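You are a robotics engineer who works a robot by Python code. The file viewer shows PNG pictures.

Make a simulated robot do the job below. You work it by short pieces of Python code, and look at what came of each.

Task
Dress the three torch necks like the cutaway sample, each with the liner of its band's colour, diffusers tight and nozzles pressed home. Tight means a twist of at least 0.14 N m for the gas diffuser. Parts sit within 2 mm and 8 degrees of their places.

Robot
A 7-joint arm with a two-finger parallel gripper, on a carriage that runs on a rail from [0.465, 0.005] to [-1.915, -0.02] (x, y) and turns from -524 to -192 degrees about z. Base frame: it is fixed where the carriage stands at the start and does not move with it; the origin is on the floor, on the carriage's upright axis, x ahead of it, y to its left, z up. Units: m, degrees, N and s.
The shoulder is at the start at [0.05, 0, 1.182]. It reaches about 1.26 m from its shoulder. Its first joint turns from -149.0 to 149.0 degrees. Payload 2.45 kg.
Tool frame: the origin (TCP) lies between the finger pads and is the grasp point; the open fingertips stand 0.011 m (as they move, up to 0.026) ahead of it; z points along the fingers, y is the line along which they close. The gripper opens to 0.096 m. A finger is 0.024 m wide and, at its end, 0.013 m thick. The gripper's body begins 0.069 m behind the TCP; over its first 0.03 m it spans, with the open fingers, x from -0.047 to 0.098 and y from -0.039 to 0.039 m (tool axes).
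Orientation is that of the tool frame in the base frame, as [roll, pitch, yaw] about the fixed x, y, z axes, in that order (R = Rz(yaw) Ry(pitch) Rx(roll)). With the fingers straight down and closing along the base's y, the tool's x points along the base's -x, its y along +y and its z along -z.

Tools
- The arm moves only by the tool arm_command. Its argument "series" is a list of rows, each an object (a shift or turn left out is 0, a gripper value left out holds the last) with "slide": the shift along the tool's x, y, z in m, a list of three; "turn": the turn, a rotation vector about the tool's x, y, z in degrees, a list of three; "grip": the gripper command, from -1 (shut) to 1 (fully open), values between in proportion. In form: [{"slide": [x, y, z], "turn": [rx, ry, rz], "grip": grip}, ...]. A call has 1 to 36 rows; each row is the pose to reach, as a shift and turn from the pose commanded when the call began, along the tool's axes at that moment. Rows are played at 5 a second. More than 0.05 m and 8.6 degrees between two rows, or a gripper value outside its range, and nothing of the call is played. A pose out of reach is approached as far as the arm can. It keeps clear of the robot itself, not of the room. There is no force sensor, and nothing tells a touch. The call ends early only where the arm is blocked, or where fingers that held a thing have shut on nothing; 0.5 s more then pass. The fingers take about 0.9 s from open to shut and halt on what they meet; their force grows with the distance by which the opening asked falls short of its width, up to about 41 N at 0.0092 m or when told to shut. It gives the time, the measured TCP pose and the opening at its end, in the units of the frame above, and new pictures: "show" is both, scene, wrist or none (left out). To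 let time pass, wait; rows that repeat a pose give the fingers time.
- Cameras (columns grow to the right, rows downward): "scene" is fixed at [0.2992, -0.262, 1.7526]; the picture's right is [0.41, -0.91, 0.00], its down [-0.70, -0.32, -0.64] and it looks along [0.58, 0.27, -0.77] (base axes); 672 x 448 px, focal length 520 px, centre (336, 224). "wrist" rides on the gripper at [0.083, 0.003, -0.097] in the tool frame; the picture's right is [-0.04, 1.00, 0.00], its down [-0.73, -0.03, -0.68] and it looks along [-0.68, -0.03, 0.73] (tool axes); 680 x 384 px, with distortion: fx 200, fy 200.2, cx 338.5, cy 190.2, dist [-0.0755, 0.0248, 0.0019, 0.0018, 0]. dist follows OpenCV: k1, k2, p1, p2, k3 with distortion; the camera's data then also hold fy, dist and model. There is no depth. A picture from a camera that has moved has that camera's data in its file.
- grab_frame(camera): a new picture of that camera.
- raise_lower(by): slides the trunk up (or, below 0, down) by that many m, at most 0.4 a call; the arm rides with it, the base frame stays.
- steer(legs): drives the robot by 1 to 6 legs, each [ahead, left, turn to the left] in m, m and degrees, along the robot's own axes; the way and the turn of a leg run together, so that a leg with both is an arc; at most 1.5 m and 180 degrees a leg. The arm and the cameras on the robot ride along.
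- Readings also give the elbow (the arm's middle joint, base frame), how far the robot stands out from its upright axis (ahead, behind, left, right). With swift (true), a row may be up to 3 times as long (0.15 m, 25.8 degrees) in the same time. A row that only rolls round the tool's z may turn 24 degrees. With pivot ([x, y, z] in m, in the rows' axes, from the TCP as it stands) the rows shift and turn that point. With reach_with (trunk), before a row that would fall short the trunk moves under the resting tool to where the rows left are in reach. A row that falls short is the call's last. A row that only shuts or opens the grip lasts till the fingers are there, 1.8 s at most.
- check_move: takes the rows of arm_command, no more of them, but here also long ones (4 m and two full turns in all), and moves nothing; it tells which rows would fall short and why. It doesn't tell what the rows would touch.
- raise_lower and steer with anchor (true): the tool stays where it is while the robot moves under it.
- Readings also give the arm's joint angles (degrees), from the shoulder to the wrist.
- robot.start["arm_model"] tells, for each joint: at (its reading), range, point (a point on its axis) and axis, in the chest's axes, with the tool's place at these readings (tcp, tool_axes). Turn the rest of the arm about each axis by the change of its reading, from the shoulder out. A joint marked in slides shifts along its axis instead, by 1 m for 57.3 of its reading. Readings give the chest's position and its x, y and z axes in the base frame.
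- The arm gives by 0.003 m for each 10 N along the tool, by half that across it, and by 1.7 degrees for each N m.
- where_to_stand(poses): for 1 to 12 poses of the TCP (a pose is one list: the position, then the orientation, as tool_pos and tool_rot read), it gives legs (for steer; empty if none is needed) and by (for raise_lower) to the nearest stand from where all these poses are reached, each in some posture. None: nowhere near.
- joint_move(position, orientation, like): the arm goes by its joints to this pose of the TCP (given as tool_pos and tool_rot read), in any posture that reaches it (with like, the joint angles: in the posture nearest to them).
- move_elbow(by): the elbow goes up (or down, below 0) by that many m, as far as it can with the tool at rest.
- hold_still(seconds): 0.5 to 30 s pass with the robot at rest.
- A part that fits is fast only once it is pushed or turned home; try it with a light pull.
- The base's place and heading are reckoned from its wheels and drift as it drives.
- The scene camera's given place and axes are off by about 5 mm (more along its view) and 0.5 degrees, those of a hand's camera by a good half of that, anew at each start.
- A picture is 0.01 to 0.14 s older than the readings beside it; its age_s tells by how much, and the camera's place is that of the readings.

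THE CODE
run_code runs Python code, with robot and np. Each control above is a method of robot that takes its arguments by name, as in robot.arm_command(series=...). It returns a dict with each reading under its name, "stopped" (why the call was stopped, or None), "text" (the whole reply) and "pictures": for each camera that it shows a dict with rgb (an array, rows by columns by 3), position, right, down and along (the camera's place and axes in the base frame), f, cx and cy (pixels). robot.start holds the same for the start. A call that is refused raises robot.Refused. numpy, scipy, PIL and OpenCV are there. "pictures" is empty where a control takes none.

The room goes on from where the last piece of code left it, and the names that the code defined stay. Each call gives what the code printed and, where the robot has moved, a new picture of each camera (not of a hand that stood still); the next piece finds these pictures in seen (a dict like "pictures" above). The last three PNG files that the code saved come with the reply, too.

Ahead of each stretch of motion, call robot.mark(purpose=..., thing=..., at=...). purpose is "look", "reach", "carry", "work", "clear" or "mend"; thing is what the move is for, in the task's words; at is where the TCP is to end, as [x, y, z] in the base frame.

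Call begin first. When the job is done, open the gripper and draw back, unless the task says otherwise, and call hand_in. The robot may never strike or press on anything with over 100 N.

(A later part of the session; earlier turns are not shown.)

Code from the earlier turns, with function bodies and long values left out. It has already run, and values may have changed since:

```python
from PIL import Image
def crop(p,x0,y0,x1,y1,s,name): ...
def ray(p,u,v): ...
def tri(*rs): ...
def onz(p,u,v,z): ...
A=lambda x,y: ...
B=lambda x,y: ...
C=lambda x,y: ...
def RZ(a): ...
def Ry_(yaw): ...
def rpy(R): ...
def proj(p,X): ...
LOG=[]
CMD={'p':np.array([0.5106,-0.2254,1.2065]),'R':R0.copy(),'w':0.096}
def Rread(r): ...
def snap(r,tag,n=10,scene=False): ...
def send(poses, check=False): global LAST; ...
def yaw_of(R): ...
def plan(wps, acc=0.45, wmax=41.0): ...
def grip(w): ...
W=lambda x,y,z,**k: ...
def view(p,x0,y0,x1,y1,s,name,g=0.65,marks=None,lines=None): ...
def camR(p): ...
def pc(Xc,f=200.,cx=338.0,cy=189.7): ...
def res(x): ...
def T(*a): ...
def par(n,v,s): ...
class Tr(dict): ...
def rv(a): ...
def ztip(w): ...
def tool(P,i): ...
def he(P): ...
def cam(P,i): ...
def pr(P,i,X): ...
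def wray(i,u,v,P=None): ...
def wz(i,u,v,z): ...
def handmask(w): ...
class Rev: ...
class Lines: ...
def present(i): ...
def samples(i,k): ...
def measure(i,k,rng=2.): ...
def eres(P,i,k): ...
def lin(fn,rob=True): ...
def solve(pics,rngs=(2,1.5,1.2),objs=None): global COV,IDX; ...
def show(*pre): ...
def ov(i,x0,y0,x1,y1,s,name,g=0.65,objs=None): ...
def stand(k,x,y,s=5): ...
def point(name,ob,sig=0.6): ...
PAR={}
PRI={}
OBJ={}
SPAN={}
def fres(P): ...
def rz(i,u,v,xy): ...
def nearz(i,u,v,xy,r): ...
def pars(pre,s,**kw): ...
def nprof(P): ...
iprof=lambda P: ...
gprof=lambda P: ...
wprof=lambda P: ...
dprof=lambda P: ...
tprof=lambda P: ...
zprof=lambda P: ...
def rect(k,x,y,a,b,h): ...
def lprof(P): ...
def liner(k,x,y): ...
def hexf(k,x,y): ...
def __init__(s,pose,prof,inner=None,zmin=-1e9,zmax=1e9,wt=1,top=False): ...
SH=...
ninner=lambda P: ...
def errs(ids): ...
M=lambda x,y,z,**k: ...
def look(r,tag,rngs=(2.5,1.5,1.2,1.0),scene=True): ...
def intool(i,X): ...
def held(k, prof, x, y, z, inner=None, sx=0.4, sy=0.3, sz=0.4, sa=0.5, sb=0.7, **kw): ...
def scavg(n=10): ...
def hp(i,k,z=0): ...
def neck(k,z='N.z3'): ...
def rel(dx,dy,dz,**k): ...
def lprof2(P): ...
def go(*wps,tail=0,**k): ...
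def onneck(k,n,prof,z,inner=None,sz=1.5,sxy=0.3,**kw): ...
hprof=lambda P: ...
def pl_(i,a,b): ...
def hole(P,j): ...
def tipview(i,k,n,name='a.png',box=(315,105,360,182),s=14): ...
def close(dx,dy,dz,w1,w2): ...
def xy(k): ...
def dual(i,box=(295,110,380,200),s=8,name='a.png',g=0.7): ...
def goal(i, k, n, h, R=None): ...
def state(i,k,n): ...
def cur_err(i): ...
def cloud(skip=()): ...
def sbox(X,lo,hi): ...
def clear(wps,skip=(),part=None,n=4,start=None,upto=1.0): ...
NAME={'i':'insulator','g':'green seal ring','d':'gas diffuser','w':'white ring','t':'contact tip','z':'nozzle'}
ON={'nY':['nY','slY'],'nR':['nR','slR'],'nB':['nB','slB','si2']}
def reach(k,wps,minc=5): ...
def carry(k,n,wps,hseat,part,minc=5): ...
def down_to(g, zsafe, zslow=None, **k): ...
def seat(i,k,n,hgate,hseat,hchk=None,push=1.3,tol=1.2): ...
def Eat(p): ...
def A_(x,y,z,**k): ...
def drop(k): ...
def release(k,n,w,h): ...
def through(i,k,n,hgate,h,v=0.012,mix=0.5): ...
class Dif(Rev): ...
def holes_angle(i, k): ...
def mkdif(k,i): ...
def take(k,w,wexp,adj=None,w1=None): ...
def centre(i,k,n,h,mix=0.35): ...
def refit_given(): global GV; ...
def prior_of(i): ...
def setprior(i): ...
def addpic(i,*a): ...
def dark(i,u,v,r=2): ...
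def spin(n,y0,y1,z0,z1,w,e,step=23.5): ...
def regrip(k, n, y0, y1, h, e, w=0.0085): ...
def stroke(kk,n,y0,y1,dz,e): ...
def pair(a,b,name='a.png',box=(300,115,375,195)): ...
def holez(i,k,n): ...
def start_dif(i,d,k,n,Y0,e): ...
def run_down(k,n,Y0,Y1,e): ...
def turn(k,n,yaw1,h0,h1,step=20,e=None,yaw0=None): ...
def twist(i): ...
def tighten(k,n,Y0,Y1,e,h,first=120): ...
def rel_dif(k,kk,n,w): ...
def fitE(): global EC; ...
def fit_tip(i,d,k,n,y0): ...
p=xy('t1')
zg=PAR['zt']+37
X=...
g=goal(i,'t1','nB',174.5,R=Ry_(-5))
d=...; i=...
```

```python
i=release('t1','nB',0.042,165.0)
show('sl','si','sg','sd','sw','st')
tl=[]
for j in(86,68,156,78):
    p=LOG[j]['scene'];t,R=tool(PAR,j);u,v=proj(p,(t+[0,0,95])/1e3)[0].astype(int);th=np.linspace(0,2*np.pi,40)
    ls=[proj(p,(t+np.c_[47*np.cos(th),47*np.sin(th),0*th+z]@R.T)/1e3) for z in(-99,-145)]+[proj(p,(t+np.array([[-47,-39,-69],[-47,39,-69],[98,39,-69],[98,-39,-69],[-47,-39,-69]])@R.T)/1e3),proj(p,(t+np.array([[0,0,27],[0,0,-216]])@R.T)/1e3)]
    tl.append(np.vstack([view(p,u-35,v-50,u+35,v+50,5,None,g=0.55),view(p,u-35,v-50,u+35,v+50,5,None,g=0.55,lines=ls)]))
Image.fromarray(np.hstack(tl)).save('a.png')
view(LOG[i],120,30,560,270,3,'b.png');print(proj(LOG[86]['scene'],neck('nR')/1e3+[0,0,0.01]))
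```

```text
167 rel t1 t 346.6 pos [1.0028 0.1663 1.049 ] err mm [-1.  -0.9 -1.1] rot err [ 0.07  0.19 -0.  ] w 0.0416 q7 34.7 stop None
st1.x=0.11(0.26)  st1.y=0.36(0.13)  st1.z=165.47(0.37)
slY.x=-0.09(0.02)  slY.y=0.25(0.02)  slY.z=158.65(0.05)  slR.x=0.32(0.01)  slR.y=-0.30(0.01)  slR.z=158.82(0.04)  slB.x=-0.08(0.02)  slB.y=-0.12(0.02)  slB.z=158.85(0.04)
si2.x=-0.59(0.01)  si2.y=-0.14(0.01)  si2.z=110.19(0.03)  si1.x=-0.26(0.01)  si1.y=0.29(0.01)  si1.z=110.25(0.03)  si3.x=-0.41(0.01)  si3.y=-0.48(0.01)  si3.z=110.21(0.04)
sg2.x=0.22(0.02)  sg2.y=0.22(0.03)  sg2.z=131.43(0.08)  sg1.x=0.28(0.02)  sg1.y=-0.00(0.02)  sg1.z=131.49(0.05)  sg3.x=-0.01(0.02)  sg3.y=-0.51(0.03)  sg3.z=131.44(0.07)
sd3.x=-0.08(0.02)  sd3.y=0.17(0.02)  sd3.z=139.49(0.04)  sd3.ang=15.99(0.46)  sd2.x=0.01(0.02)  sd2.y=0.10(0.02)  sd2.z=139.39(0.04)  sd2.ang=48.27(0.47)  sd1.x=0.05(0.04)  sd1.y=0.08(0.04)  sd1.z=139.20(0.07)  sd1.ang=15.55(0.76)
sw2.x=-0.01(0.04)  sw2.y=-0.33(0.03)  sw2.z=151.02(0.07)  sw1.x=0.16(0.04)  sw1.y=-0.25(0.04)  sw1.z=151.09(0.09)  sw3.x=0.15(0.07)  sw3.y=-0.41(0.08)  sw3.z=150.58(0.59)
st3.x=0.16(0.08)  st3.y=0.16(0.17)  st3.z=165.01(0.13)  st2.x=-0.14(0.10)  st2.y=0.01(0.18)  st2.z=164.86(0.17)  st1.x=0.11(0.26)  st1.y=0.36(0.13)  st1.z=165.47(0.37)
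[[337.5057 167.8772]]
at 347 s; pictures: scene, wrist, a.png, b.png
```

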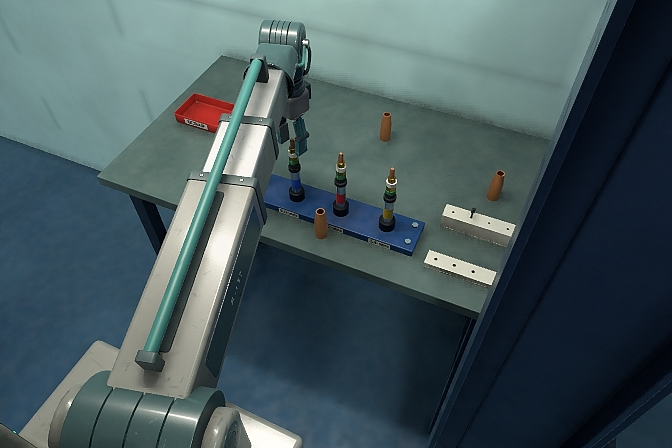

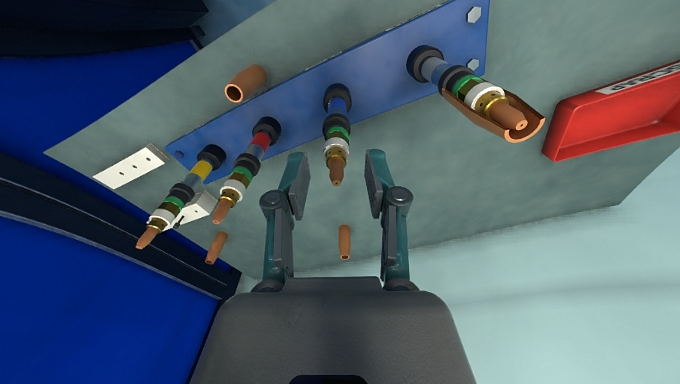

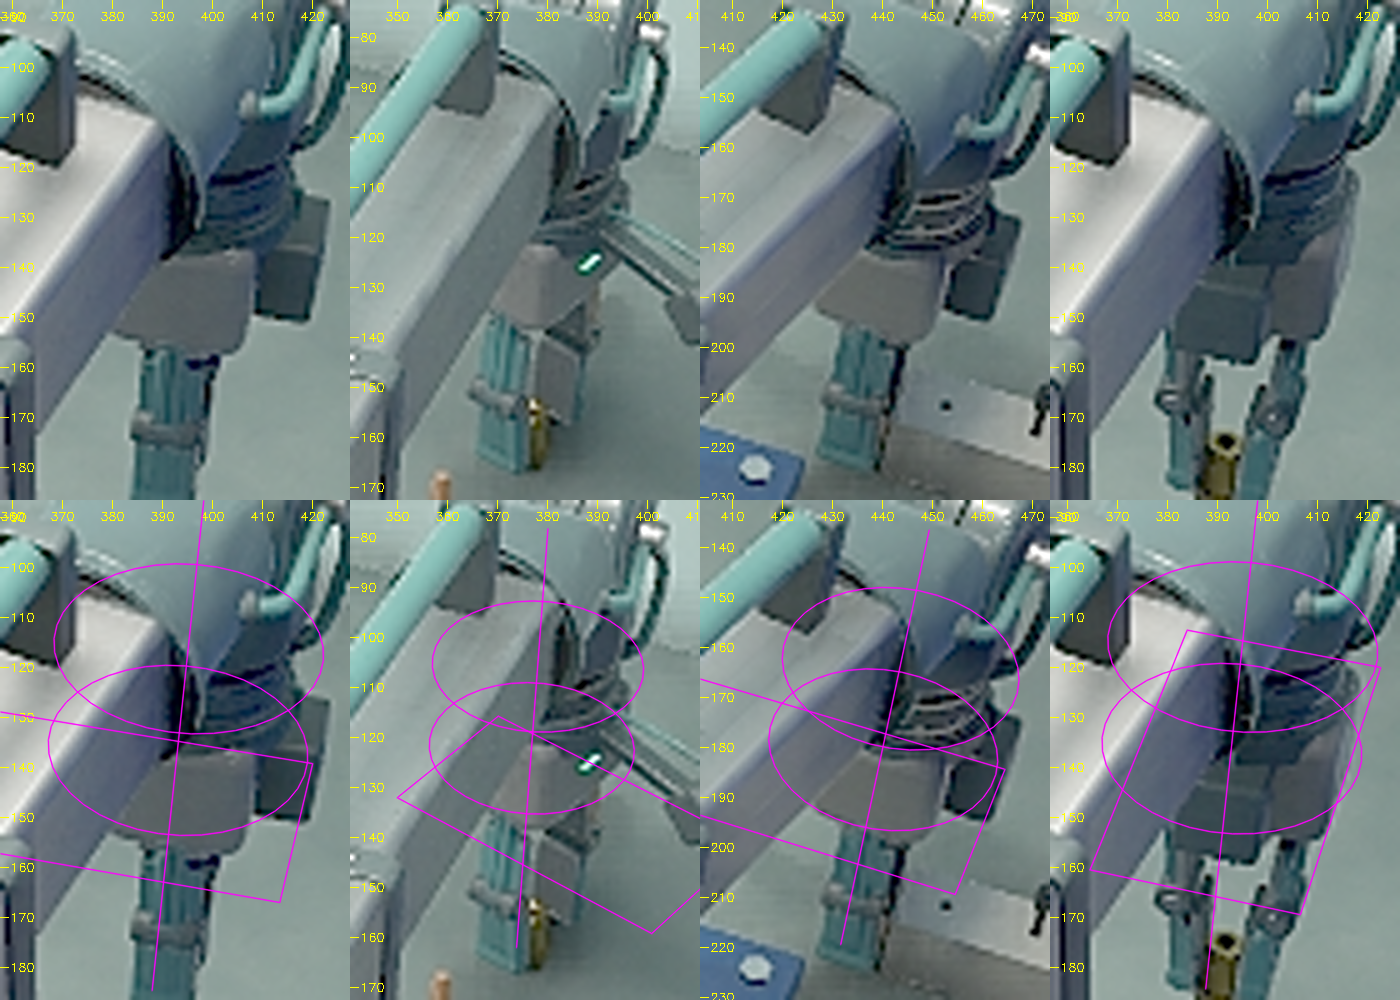

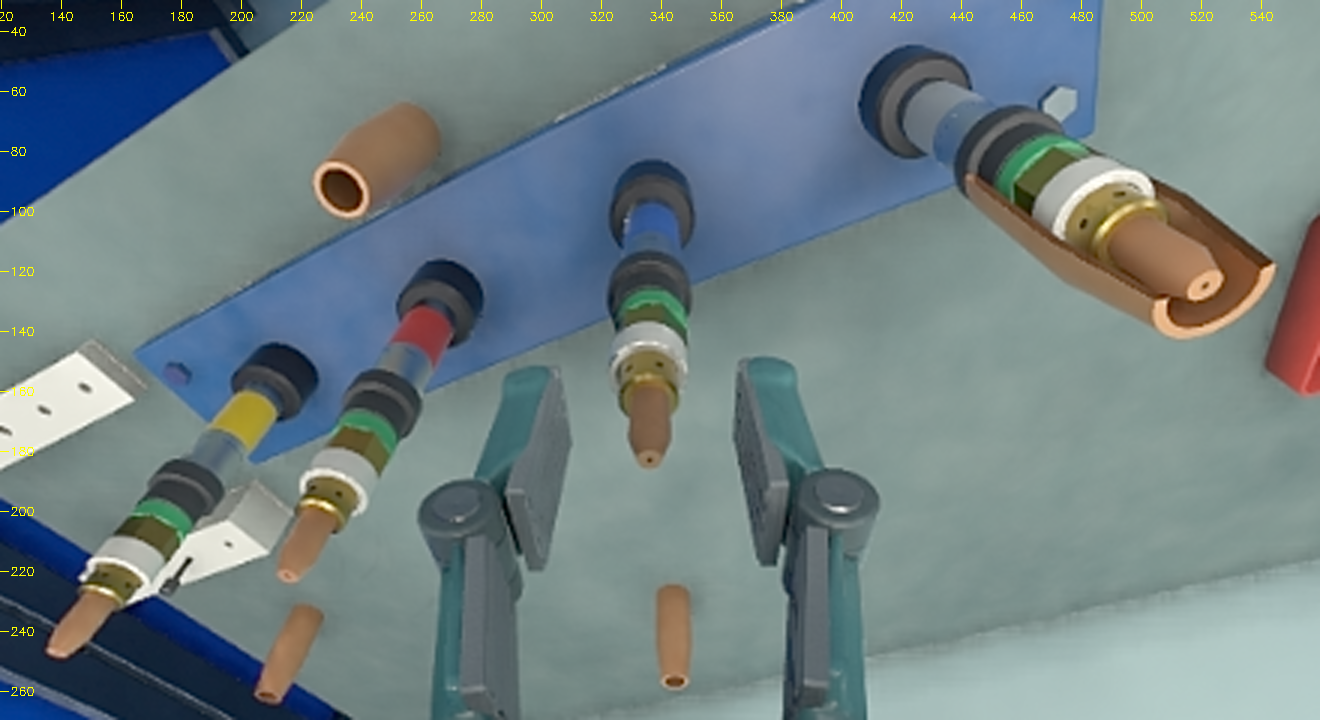

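```python
import inspect
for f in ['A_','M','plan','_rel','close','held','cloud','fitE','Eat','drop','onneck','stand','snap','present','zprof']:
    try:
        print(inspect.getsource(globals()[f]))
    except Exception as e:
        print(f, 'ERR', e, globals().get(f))
show('z');print(SH['z'],NAME,ON);print(CMD)
print(list(OBJ.keys()))
print({k:SPAN.get(k) for k in OBJ})
```

```text
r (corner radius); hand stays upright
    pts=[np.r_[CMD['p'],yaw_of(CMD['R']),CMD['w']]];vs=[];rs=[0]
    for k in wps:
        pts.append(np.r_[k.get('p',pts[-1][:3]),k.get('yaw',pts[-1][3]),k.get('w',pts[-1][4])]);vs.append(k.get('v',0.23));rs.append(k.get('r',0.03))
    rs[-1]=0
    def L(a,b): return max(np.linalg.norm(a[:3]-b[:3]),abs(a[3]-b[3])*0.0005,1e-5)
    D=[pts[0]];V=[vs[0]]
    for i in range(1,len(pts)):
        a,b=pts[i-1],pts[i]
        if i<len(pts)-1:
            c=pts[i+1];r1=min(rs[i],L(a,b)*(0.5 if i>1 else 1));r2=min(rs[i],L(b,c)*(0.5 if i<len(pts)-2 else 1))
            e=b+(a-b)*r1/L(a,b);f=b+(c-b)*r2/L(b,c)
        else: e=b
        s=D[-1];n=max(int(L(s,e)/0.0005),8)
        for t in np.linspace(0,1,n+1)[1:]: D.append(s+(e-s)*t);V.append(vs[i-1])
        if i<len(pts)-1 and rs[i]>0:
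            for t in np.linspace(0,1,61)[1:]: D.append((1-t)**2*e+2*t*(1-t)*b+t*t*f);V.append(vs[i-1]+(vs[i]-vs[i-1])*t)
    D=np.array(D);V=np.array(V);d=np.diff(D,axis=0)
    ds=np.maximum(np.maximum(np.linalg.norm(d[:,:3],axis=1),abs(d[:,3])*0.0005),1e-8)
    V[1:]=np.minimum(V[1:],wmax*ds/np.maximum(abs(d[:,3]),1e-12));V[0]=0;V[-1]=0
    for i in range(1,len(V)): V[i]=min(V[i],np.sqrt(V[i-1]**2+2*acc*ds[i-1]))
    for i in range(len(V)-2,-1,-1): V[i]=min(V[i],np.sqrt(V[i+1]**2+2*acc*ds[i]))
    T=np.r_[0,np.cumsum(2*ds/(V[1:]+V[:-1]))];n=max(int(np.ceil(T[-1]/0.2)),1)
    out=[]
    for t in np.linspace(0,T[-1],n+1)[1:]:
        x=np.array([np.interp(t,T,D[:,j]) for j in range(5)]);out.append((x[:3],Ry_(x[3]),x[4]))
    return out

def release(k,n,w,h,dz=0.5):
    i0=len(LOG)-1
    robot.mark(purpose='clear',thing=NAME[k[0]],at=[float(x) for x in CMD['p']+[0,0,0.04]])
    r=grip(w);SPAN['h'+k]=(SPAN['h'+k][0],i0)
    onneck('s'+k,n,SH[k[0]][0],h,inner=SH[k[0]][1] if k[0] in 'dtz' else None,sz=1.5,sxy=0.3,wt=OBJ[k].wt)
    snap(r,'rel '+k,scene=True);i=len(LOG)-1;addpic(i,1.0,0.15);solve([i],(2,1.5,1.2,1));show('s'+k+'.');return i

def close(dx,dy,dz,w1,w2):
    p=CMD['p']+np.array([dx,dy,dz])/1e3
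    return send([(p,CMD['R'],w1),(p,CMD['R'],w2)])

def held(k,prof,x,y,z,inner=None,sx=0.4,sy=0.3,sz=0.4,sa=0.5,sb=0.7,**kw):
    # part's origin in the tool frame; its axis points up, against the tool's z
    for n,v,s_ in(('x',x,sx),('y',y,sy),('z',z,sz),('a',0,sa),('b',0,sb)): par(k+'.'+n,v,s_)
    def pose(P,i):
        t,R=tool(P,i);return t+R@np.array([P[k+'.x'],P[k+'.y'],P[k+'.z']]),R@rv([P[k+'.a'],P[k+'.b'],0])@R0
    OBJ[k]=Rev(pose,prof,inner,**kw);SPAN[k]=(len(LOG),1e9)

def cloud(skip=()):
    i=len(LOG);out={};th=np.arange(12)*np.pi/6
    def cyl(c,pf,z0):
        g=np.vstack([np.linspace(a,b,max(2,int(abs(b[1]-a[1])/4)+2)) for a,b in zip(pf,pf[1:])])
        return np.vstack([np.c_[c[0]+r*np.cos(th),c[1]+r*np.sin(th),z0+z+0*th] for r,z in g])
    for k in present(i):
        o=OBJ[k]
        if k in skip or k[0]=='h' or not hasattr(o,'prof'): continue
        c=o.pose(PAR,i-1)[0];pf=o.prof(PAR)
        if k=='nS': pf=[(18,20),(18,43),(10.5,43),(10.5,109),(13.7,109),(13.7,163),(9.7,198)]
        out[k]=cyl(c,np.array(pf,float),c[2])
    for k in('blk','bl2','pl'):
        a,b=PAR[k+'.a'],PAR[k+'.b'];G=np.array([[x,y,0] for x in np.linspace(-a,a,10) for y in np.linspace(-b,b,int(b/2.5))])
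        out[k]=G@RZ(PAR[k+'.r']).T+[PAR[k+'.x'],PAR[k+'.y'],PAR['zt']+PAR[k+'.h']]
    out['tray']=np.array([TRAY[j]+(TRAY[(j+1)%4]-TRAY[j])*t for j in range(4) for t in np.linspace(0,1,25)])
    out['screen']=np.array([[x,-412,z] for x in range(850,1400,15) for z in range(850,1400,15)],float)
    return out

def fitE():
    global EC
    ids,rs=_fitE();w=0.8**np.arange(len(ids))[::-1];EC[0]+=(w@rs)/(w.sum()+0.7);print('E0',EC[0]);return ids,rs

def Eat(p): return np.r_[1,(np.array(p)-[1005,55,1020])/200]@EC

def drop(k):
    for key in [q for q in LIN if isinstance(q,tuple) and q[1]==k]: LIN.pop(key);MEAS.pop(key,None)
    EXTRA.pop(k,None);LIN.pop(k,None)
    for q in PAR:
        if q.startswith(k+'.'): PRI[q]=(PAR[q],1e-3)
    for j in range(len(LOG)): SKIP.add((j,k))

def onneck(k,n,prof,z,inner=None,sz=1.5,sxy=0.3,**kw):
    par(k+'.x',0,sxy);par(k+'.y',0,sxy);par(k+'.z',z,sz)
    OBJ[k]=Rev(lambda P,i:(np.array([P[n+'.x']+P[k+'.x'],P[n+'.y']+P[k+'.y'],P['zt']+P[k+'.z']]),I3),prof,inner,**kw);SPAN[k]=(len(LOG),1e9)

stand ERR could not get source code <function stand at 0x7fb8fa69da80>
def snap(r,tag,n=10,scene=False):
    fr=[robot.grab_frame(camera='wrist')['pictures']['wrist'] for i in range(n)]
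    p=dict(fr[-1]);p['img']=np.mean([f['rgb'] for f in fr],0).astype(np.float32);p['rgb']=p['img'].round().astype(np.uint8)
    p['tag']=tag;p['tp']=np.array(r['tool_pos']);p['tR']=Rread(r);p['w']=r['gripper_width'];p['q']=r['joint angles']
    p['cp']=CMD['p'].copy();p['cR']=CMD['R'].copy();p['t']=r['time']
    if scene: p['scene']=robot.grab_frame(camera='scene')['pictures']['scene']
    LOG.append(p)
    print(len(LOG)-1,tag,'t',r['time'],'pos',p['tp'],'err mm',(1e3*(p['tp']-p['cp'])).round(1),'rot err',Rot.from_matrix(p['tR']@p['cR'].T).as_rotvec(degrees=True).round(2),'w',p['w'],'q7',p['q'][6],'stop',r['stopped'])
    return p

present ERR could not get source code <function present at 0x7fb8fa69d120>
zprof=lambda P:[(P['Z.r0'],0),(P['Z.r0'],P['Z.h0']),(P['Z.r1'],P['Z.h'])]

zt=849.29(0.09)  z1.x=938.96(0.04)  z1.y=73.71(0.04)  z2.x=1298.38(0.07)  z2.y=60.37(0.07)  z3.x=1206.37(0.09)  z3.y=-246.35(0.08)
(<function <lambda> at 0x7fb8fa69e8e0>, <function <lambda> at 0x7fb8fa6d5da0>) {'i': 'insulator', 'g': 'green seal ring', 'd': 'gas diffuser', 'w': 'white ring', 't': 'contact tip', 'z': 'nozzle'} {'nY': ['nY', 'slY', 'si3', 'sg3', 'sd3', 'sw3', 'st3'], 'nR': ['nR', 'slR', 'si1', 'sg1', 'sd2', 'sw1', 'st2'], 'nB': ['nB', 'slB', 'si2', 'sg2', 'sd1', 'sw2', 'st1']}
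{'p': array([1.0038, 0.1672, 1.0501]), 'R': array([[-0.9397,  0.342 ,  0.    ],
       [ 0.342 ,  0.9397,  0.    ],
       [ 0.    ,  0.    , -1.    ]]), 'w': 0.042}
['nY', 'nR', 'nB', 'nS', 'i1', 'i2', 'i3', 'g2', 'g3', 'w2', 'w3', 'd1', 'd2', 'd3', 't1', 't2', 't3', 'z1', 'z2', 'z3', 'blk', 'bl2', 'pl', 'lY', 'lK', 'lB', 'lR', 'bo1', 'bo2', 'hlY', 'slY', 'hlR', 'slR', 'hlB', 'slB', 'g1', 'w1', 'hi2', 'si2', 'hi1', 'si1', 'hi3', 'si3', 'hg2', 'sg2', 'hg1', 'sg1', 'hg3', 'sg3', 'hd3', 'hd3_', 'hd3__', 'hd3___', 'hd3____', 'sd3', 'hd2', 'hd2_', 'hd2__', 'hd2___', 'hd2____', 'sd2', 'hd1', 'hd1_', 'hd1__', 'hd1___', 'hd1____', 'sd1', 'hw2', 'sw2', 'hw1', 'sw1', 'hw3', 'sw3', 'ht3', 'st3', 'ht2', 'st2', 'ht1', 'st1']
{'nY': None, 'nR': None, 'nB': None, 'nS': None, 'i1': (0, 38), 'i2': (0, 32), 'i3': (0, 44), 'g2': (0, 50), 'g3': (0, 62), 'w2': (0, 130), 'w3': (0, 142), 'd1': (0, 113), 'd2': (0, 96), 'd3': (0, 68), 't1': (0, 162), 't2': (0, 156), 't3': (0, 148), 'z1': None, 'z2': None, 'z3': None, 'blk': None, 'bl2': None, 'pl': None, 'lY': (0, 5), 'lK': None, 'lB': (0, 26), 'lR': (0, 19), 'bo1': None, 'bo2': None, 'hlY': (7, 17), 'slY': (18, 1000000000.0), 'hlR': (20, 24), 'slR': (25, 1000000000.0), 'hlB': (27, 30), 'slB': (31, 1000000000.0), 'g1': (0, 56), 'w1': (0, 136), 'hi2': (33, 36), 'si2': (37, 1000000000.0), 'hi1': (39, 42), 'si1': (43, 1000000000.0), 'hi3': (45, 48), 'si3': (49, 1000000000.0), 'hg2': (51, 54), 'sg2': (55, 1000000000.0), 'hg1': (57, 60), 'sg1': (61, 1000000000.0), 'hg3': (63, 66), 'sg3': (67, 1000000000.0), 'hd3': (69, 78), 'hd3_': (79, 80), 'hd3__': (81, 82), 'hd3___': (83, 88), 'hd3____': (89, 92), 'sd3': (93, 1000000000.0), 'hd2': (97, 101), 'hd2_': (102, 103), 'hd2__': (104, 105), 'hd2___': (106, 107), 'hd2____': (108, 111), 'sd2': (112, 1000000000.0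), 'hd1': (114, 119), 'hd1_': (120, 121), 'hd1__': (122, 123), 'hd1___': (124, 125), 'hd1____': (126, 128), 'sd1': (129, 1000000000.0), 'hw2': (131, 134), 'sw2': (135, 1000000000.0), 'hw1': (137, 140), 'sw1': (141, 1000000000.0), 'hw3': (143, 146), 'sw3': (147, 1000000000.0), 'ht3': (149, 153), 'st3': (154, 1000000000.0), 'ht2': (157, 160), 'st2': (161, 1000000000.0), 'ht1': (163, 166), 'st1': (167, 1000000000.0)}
at 347 s; pictures: none, as the robot has not moved
```

```python
fr=robot.grab_frame(camera='scene');Image.fromarray(fr['pictures']['scene']['rgb']).resize((1344,896),Image.LANCZOS).save('a.png')
fr=robot.grab_frame(camera='wrist');Image.fromarray(fr['pictures']['wrist']['rgb']).resize((1360,768),Image.LANCZOS).save('b.png')
print(fr['text'])
```

```text
taken
at 347 s; pictures: a.png, b.png
```

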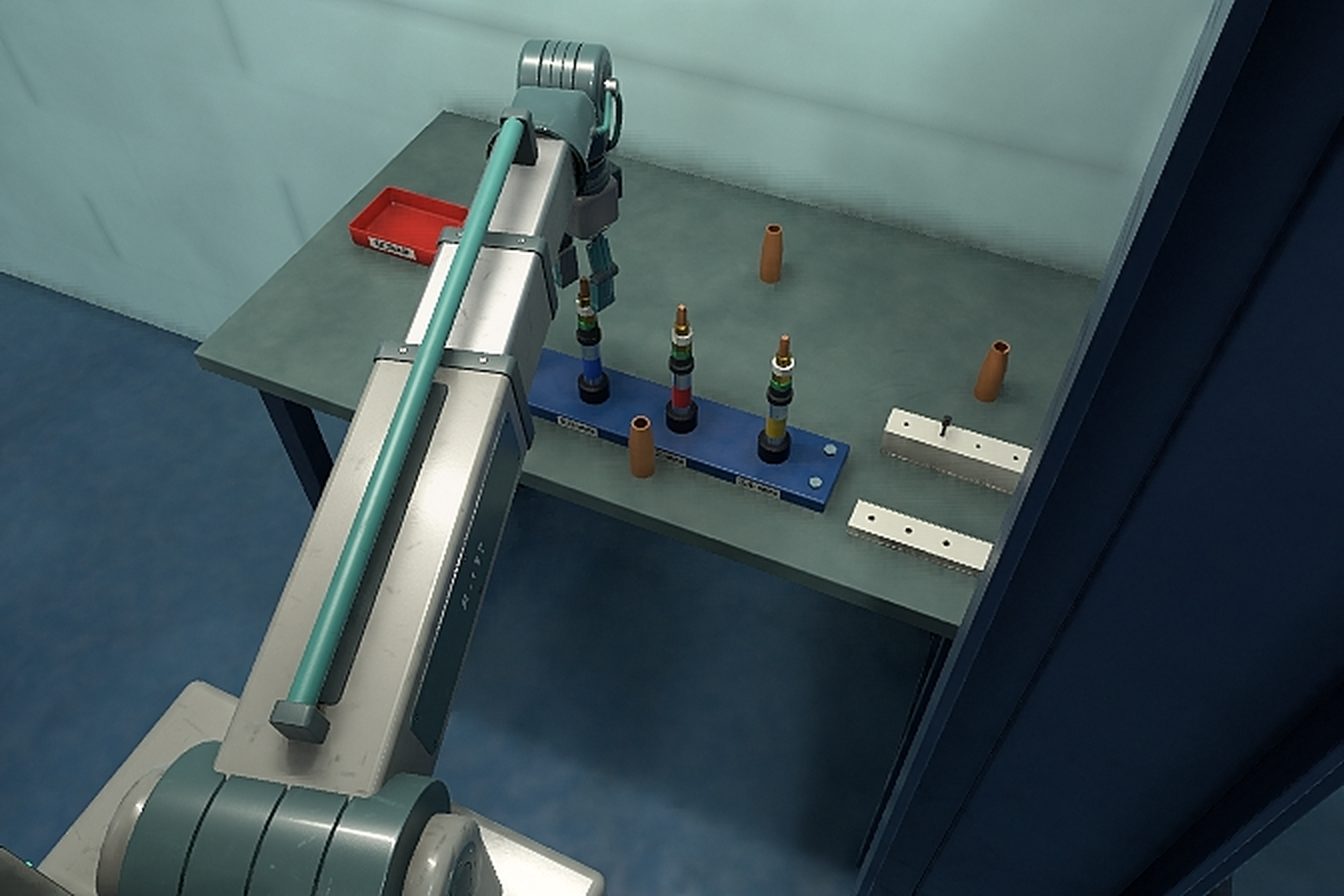

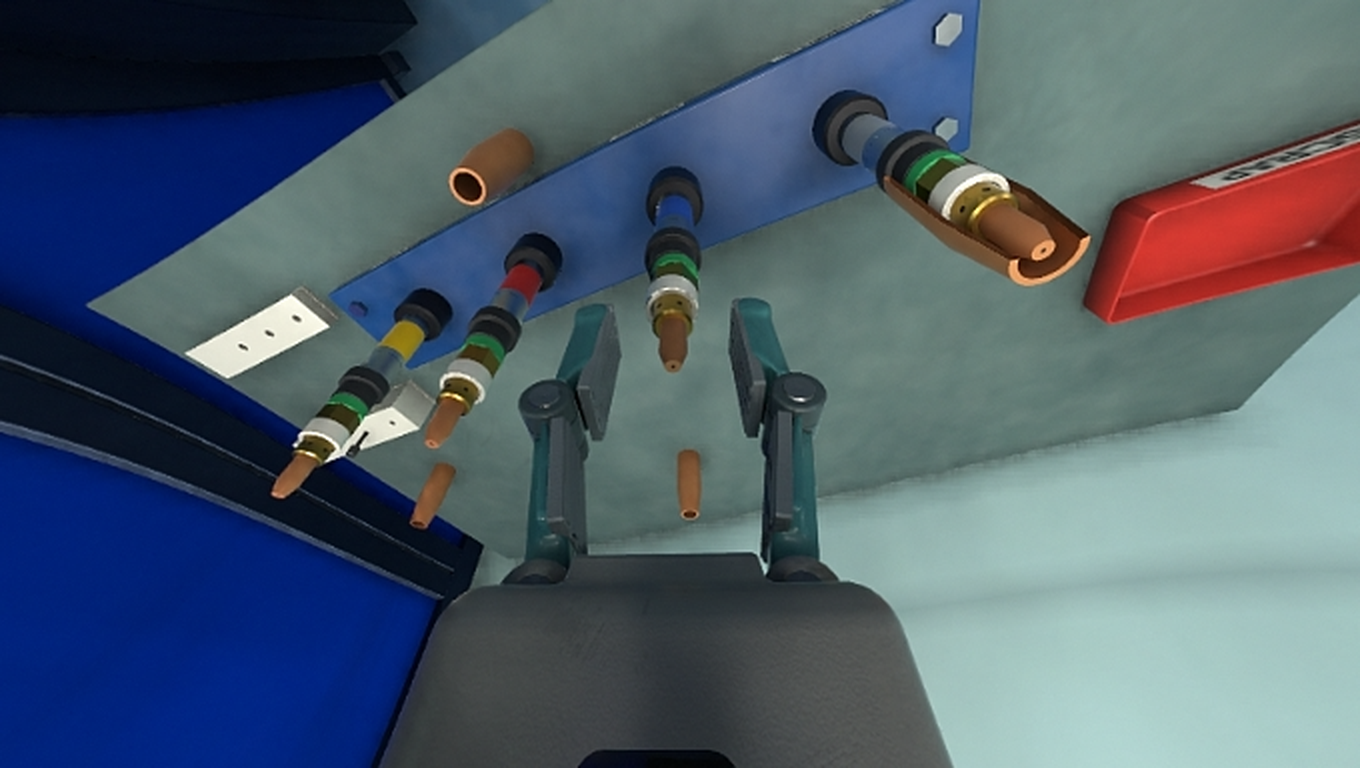

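```python
fitE()
x,y=xy('z2');zt=PAR['zt']
wps=[rel(0,0,42,r=0.012),A_(1080,140,1095,w=0.05,r=0.05),A_(x,y,zt+135,yaw=-15,w=0.05,r=0.025),A_(x,y,zt+52,v=0.10)]
i,X=reach('z2',wps,minc=3)
dual(i,box=(270,90,410,250),s=5)
```

```text
[[-0.4738 -1.2125 -0.5641]
 [ 0.158   0.3816 -0.4927]
 [ 0.2412 -0.046   0.1628]
 [ 0.1993 -0.463  -0.1461]] [0.8769 0.6237 0.6357]
E0 [-1.2447 -1.56   -0.8921]
rows 14 clearance [(('finger', 'sd1'), (13.0, [1003.0, 167.0, 1054.0])), (('finger', 'st1'), (15.1, [1004.0, 167.0, 1063.0])), (('finger', 'sw2'), (17.4, [1003.0, 167.0, 1054.0])), (('finger', 'slB'), (23.0, [1003.0, 167.0, 1054.0]))]
168 at z2 t 350.0 pos [1.2979 0.0591 0.9029] err mm [-1.6 -2.   0.1] rot err [ 0.03  0.1  -0.1 ] w 0.0484 q7 18.7 stop None
168 at z2 [1298.34   59.79  901.38] err [-1.16 -1.3  -1.43] [ 0.01 -0.01 -0.14] adj [-0.02 -0.58 -0.93 -0.   -0.02 -0.04]
   part in tool [ 0.12  0.56 52.08]
at 350 s; pictures: scene, wrist, a.png
```

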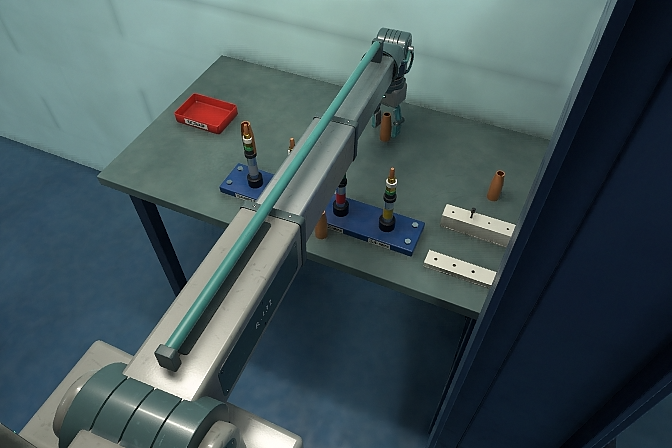

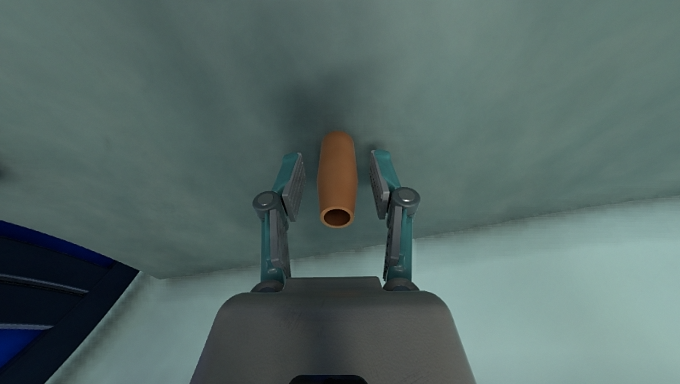

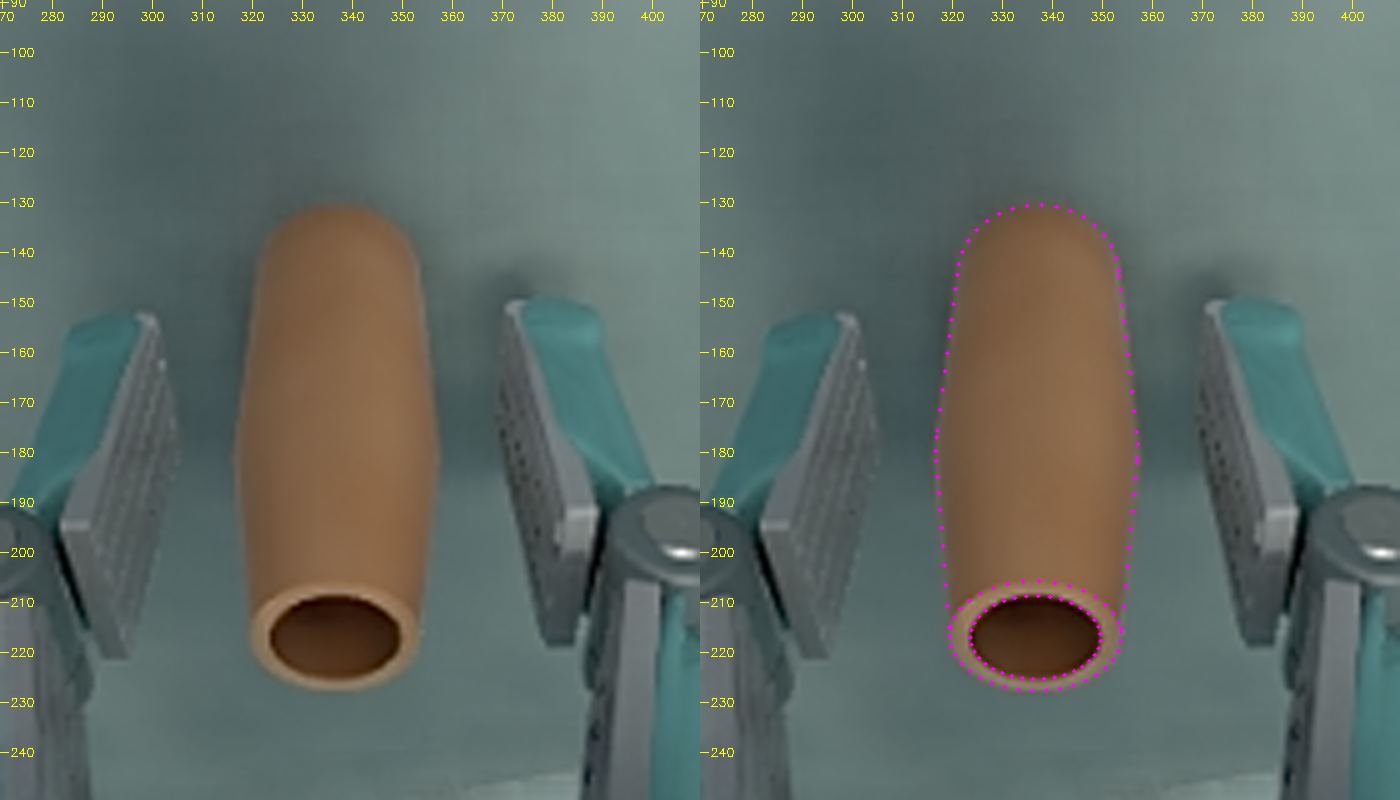

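```python
i=take('z2',0.015,26.6)
dual(i,box=(270,90,410,250),s=5);show('Z.')
```

```text
169 grip z2 t 351.0 pos [1.2978 0.0593 0.9029] err mm [-1.7 -1.8  0.1] rot err [ 0.03  0.1  -0.1 ] w 0.0276 q7 18.7 stop None
169 grip z2 [1298.2    59.95  901.42] err [-1.31 -1.14 -1.4 ] [ 0.02 -0.02 -0.14] adj [-0.02 -0.58 -0.89 -0.   -0.02 -0.04]
hz2.x=0.09(0.28)  hz2.y=0.08(0.10)  hz2.z=52.12(0.20)  hz2.a=0.03(0.08)  hz2.b=0.21(0.16)
before [-0.0572  0.4255 52.0838] width 0.0276
Z.r0=13.65(0.01)  Z.r1=9.56(0.01)  Z.ri=7.28(0.01)  Z.h0=45.89(0.14)  Z.h=77.87(0.02)
at 351 s; pictures: scene, wrist, a.png
```

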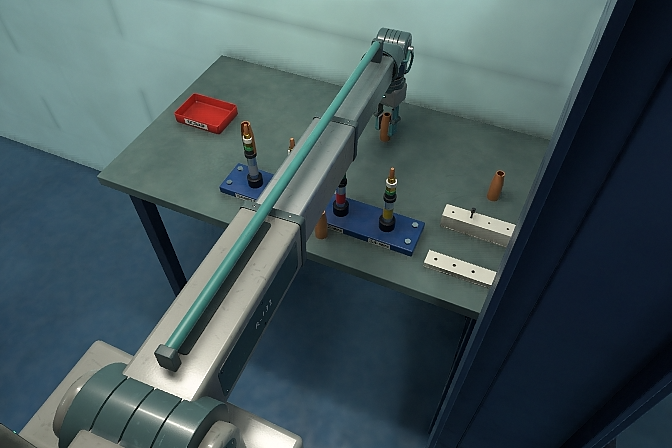

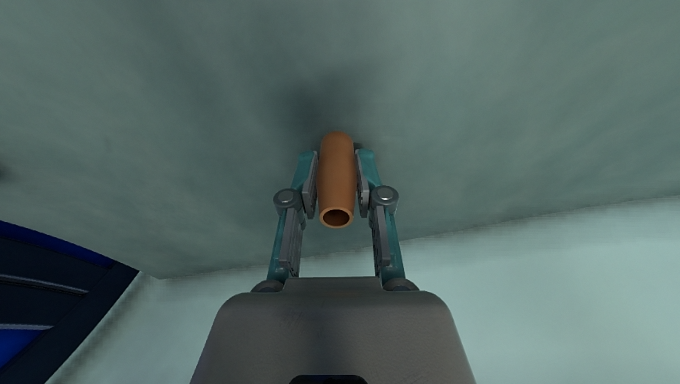

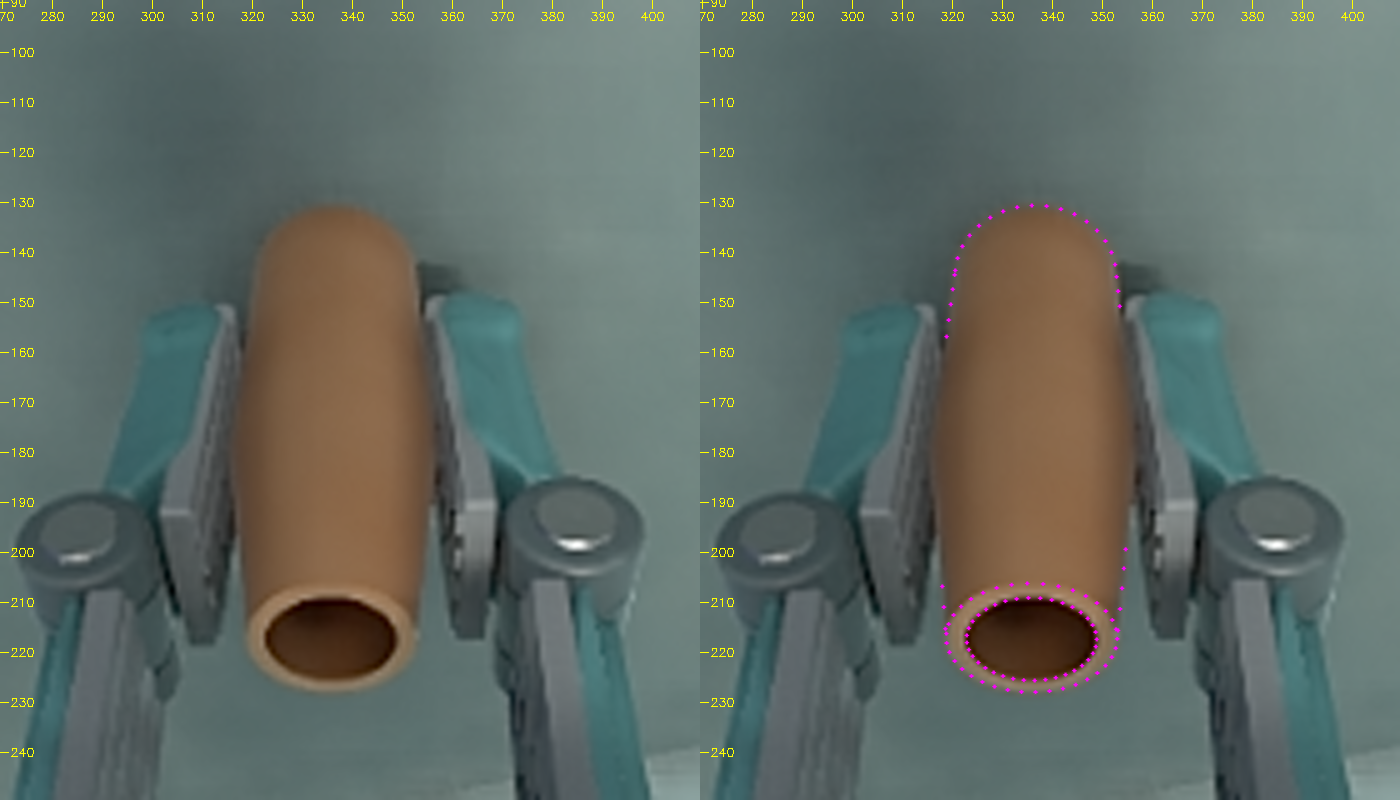

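```python
k,n='z2','nB';Rg_=Ry_(-15)
g1=goal(i,k,n,232,R=Rg_);g2=goal(i,k,n,167,R=Rg_)
wps=[rel(0,0,40,r=0.03),A_(1085,135,g1[2],r=0.06),A_(*g1,r=0.018),A_(*g2,v=0.08)]
i,d=carry(k,n,wps,119,(13.7,52.2,13.8))
dual(i,box=(270,70,410,250),s=5);show('sw2','si2','sd1','sg2')
```

```text
rows 15 clearance []
170 z2 gate t 354.6 pos [1.0025 0.1652 1.0693] err mm [-1.6 -1.7  0. ] rot err [ 0.03  0.1  -0.1 ] w 0.0276 q7 29.6 stop None
170 z2 gate [1002.86  164.17 1069.5 ] err [-1.25 -2.76  0.25] [ 0.   -0.02 -0.14] adj [ 0.51 -0.71 -0.04 -0.01 -0.06 -0.11]
hz2.x=-0.07(0.11)  hz2.y=0.04(0.06)  hz2.z=52.11(0.16)  hz2.a=0.05(0.05)  hz2.b=0.09(0.09)
   base off axis [-0.03 -1.13] height 168.09
sw2.x=-0.01(0.04)  sw2.y=-0.33(0.03)  sw2.z=151.02(0.07)
si2.x=-0.59(0.01)  si2.y=-0.13(0.01)  si2.z=110.19(0.03)
sd1.x=0.05(0.04)  sd1.y=0.08(0.03)  sd1.z=139.20(0.07)  sd1.ang=15.55(0.73)
sg2.x=0.22(0.02)  sg2.y=0.22(0.03)  sg2.z=131.43(0.08)
at 355 s; pictures: scene, wrist, a.png
```

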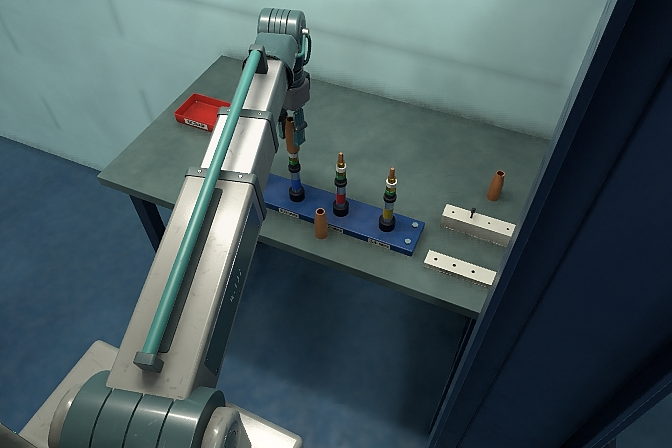

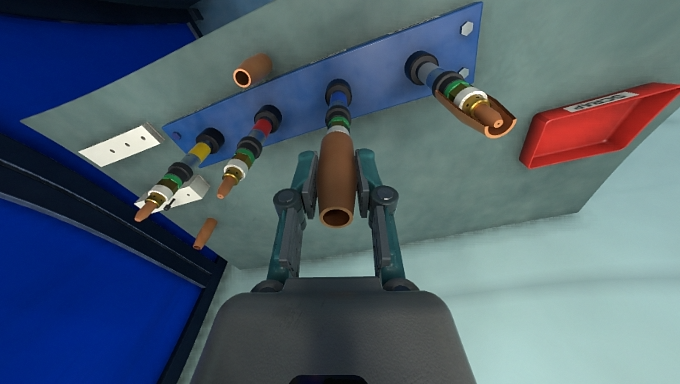

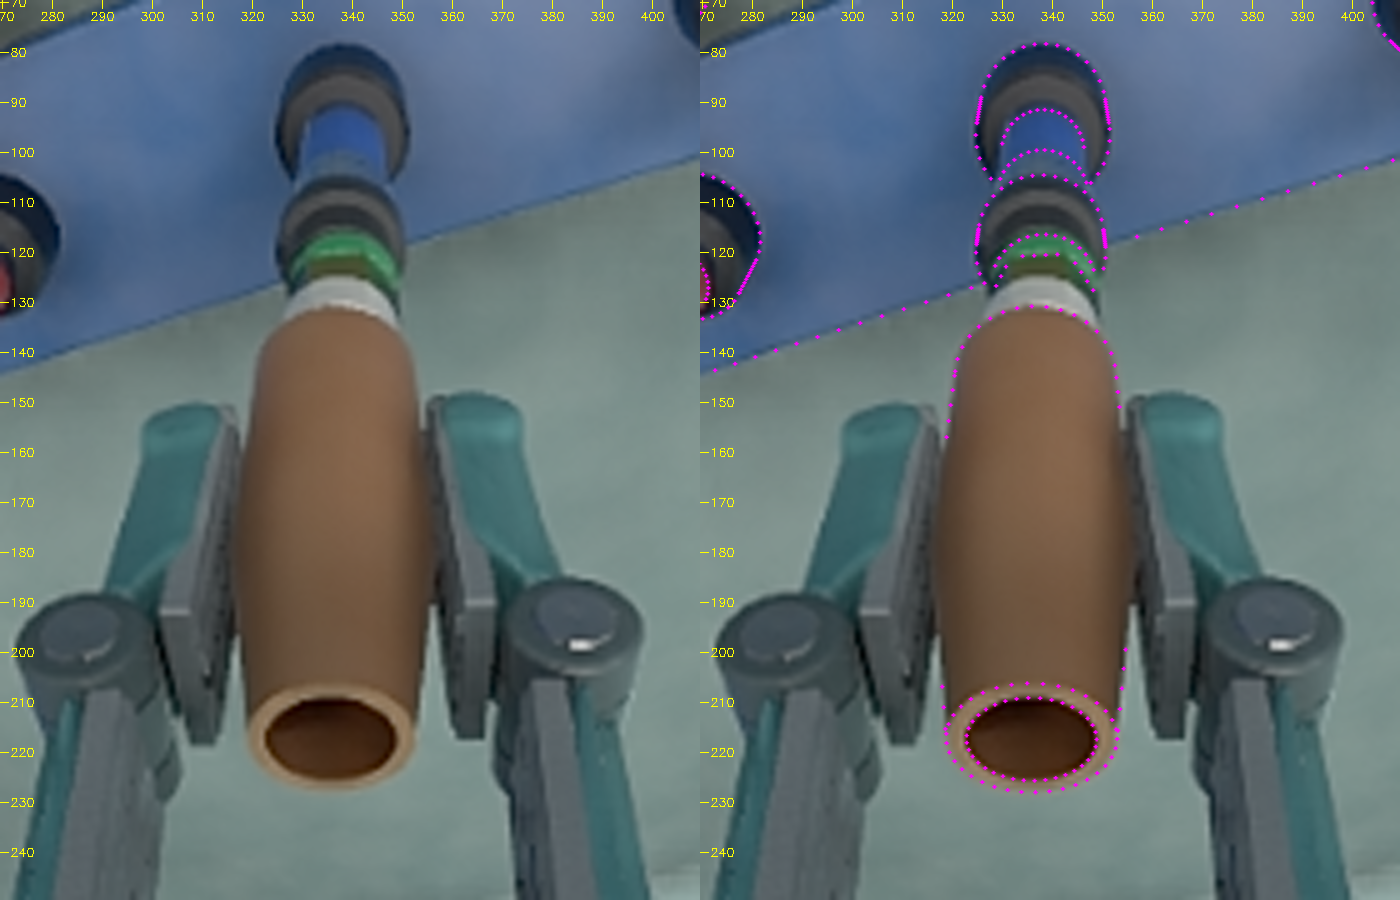

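```python
i,d=through(i,k,n,161.5,156.5,mix=0.5)
dual(i,box=(270,70,410,250),s=5);show('hz2')
```

```text
171 z2 in t 356.2 pos [1.0027 0.1667 1.0568] err mm [-1.3 -0.8 -1.9] rot err [ 0.03  0.1  -0.1 ] w 0.0276 q7 29.8 stop None
171 z2 in [1002.86  165.95 1057.28] err [-1.19 -1.57 -1.45] [-0.    0.01 -0.13] adj [ 0.26 -0.97  0.57  0.02 -0.02 -0.07]
   base off axis [-0.13  0.65] height 155.92
hz2.x=0.01(0.09)  hz2.y=0.04(0.05)  hz2.z=52.07(0.14)  hz2.a=0.05(0.04)  hz2.b=0.12(0.07)
at 356 s; pictures: scene, wrist, a.png
```

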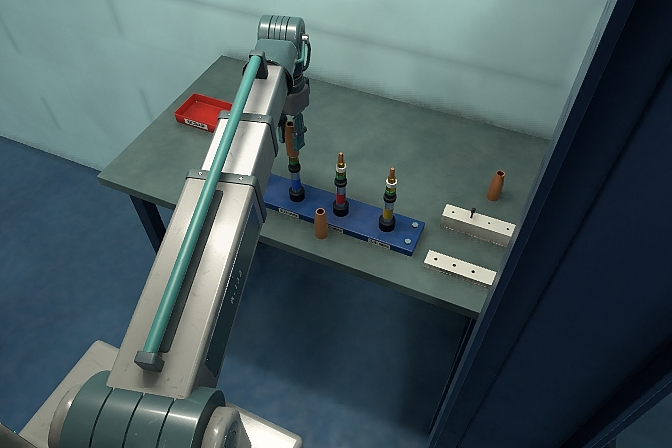

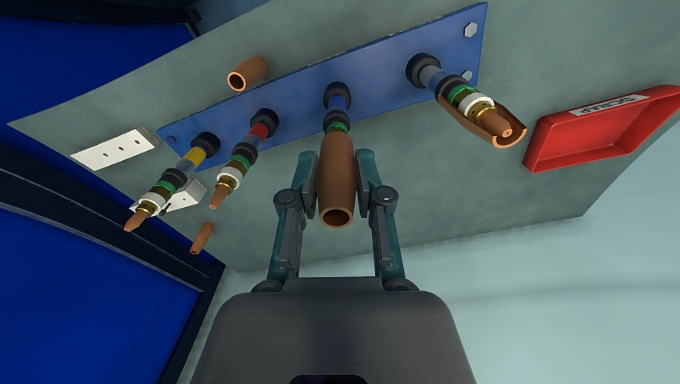

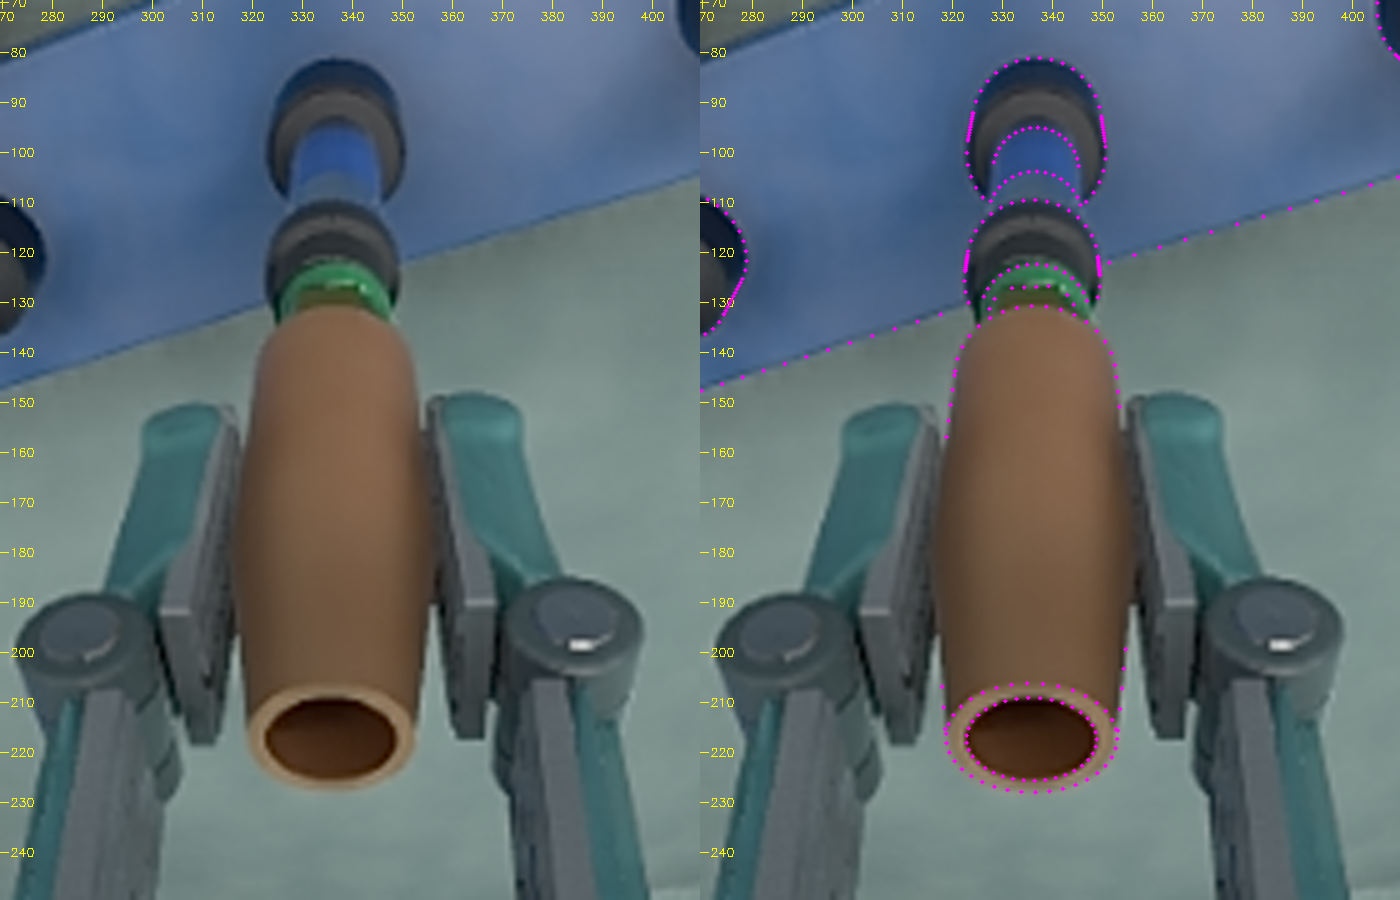

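```python
def slide(i,k,n,h,off=(0,0),v=0.02,pre=None):
    o=np.r_[off,0];w=[]
    if pre is not None: w.append(A_(*(goal(i,k,n,pre[0])+o),v=pre[1],r=0.001))
    w.append(A_(*(goal(i,k,n,h)+o),v=v))
    r=go(*w);j=look(r,k+' down');d=state(j,k,n);show('h'+k+'.');return j,d
i,d=slide(i,k,n,146,pre=(153,0.012),v=0.018)
assert d[2]<148.5
i,d=slide(i,k,n,126.5,off=(-0.35,-0.1),pre=(134,0.035),v=0.015)
dual(i,box=(270,70,410,250),s=5)
```

```text
172 z2 down t 357.3 pos [1.0027 0.166  1.0475] err mm [-1.4 -0.9 -0.7] rot err [ 0.03  0.1  -0.1 ] w 0.0276 q7 29.8 stop None
172 z2 down [1003.    165.88 1047.16] err [-1.07 -1.07 -1.01] [ 0.01 -0.03 -0.13] adj [ 0.87 -0.48  0.13  0.01 -0.08 -0.1 ]
   base off axis [0.04 0.6 ] height 145.83
hz2.x=0.03(0.08)  hz2.y=0.04(0.05)  hz2.z=52.05(0.13)  hz2.a=0.05(0.03)  hz2.b=0.11(0.06)
173 z2 down t 358.8 pos [1.0018 0.1665 1.0274] err mm [-1.9 -0.3 -1.2] rot err [ 0.03  0.1  -0.1 ] w 0.0276 q7 29.7 stop None
173 z2 down [1002.42  165.58 1027.64] err [-1.3  -1.21 -1.  ] [-0.02  0.01 -0.14] adj [ 0.63 -0.68  0.09  0.01 -0.04 -0.07]
   base off axis [-0.62  0.28] height 126.32
hz2.x=0.08(0.07)  hz2.y=0.04(0.04)  hz2.z=52.03(0.12)  hz2.a=0.05(0.03)  hz2.b=0.14(0.06)
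at 359 s; pictures: scene, wrist, a.png
```

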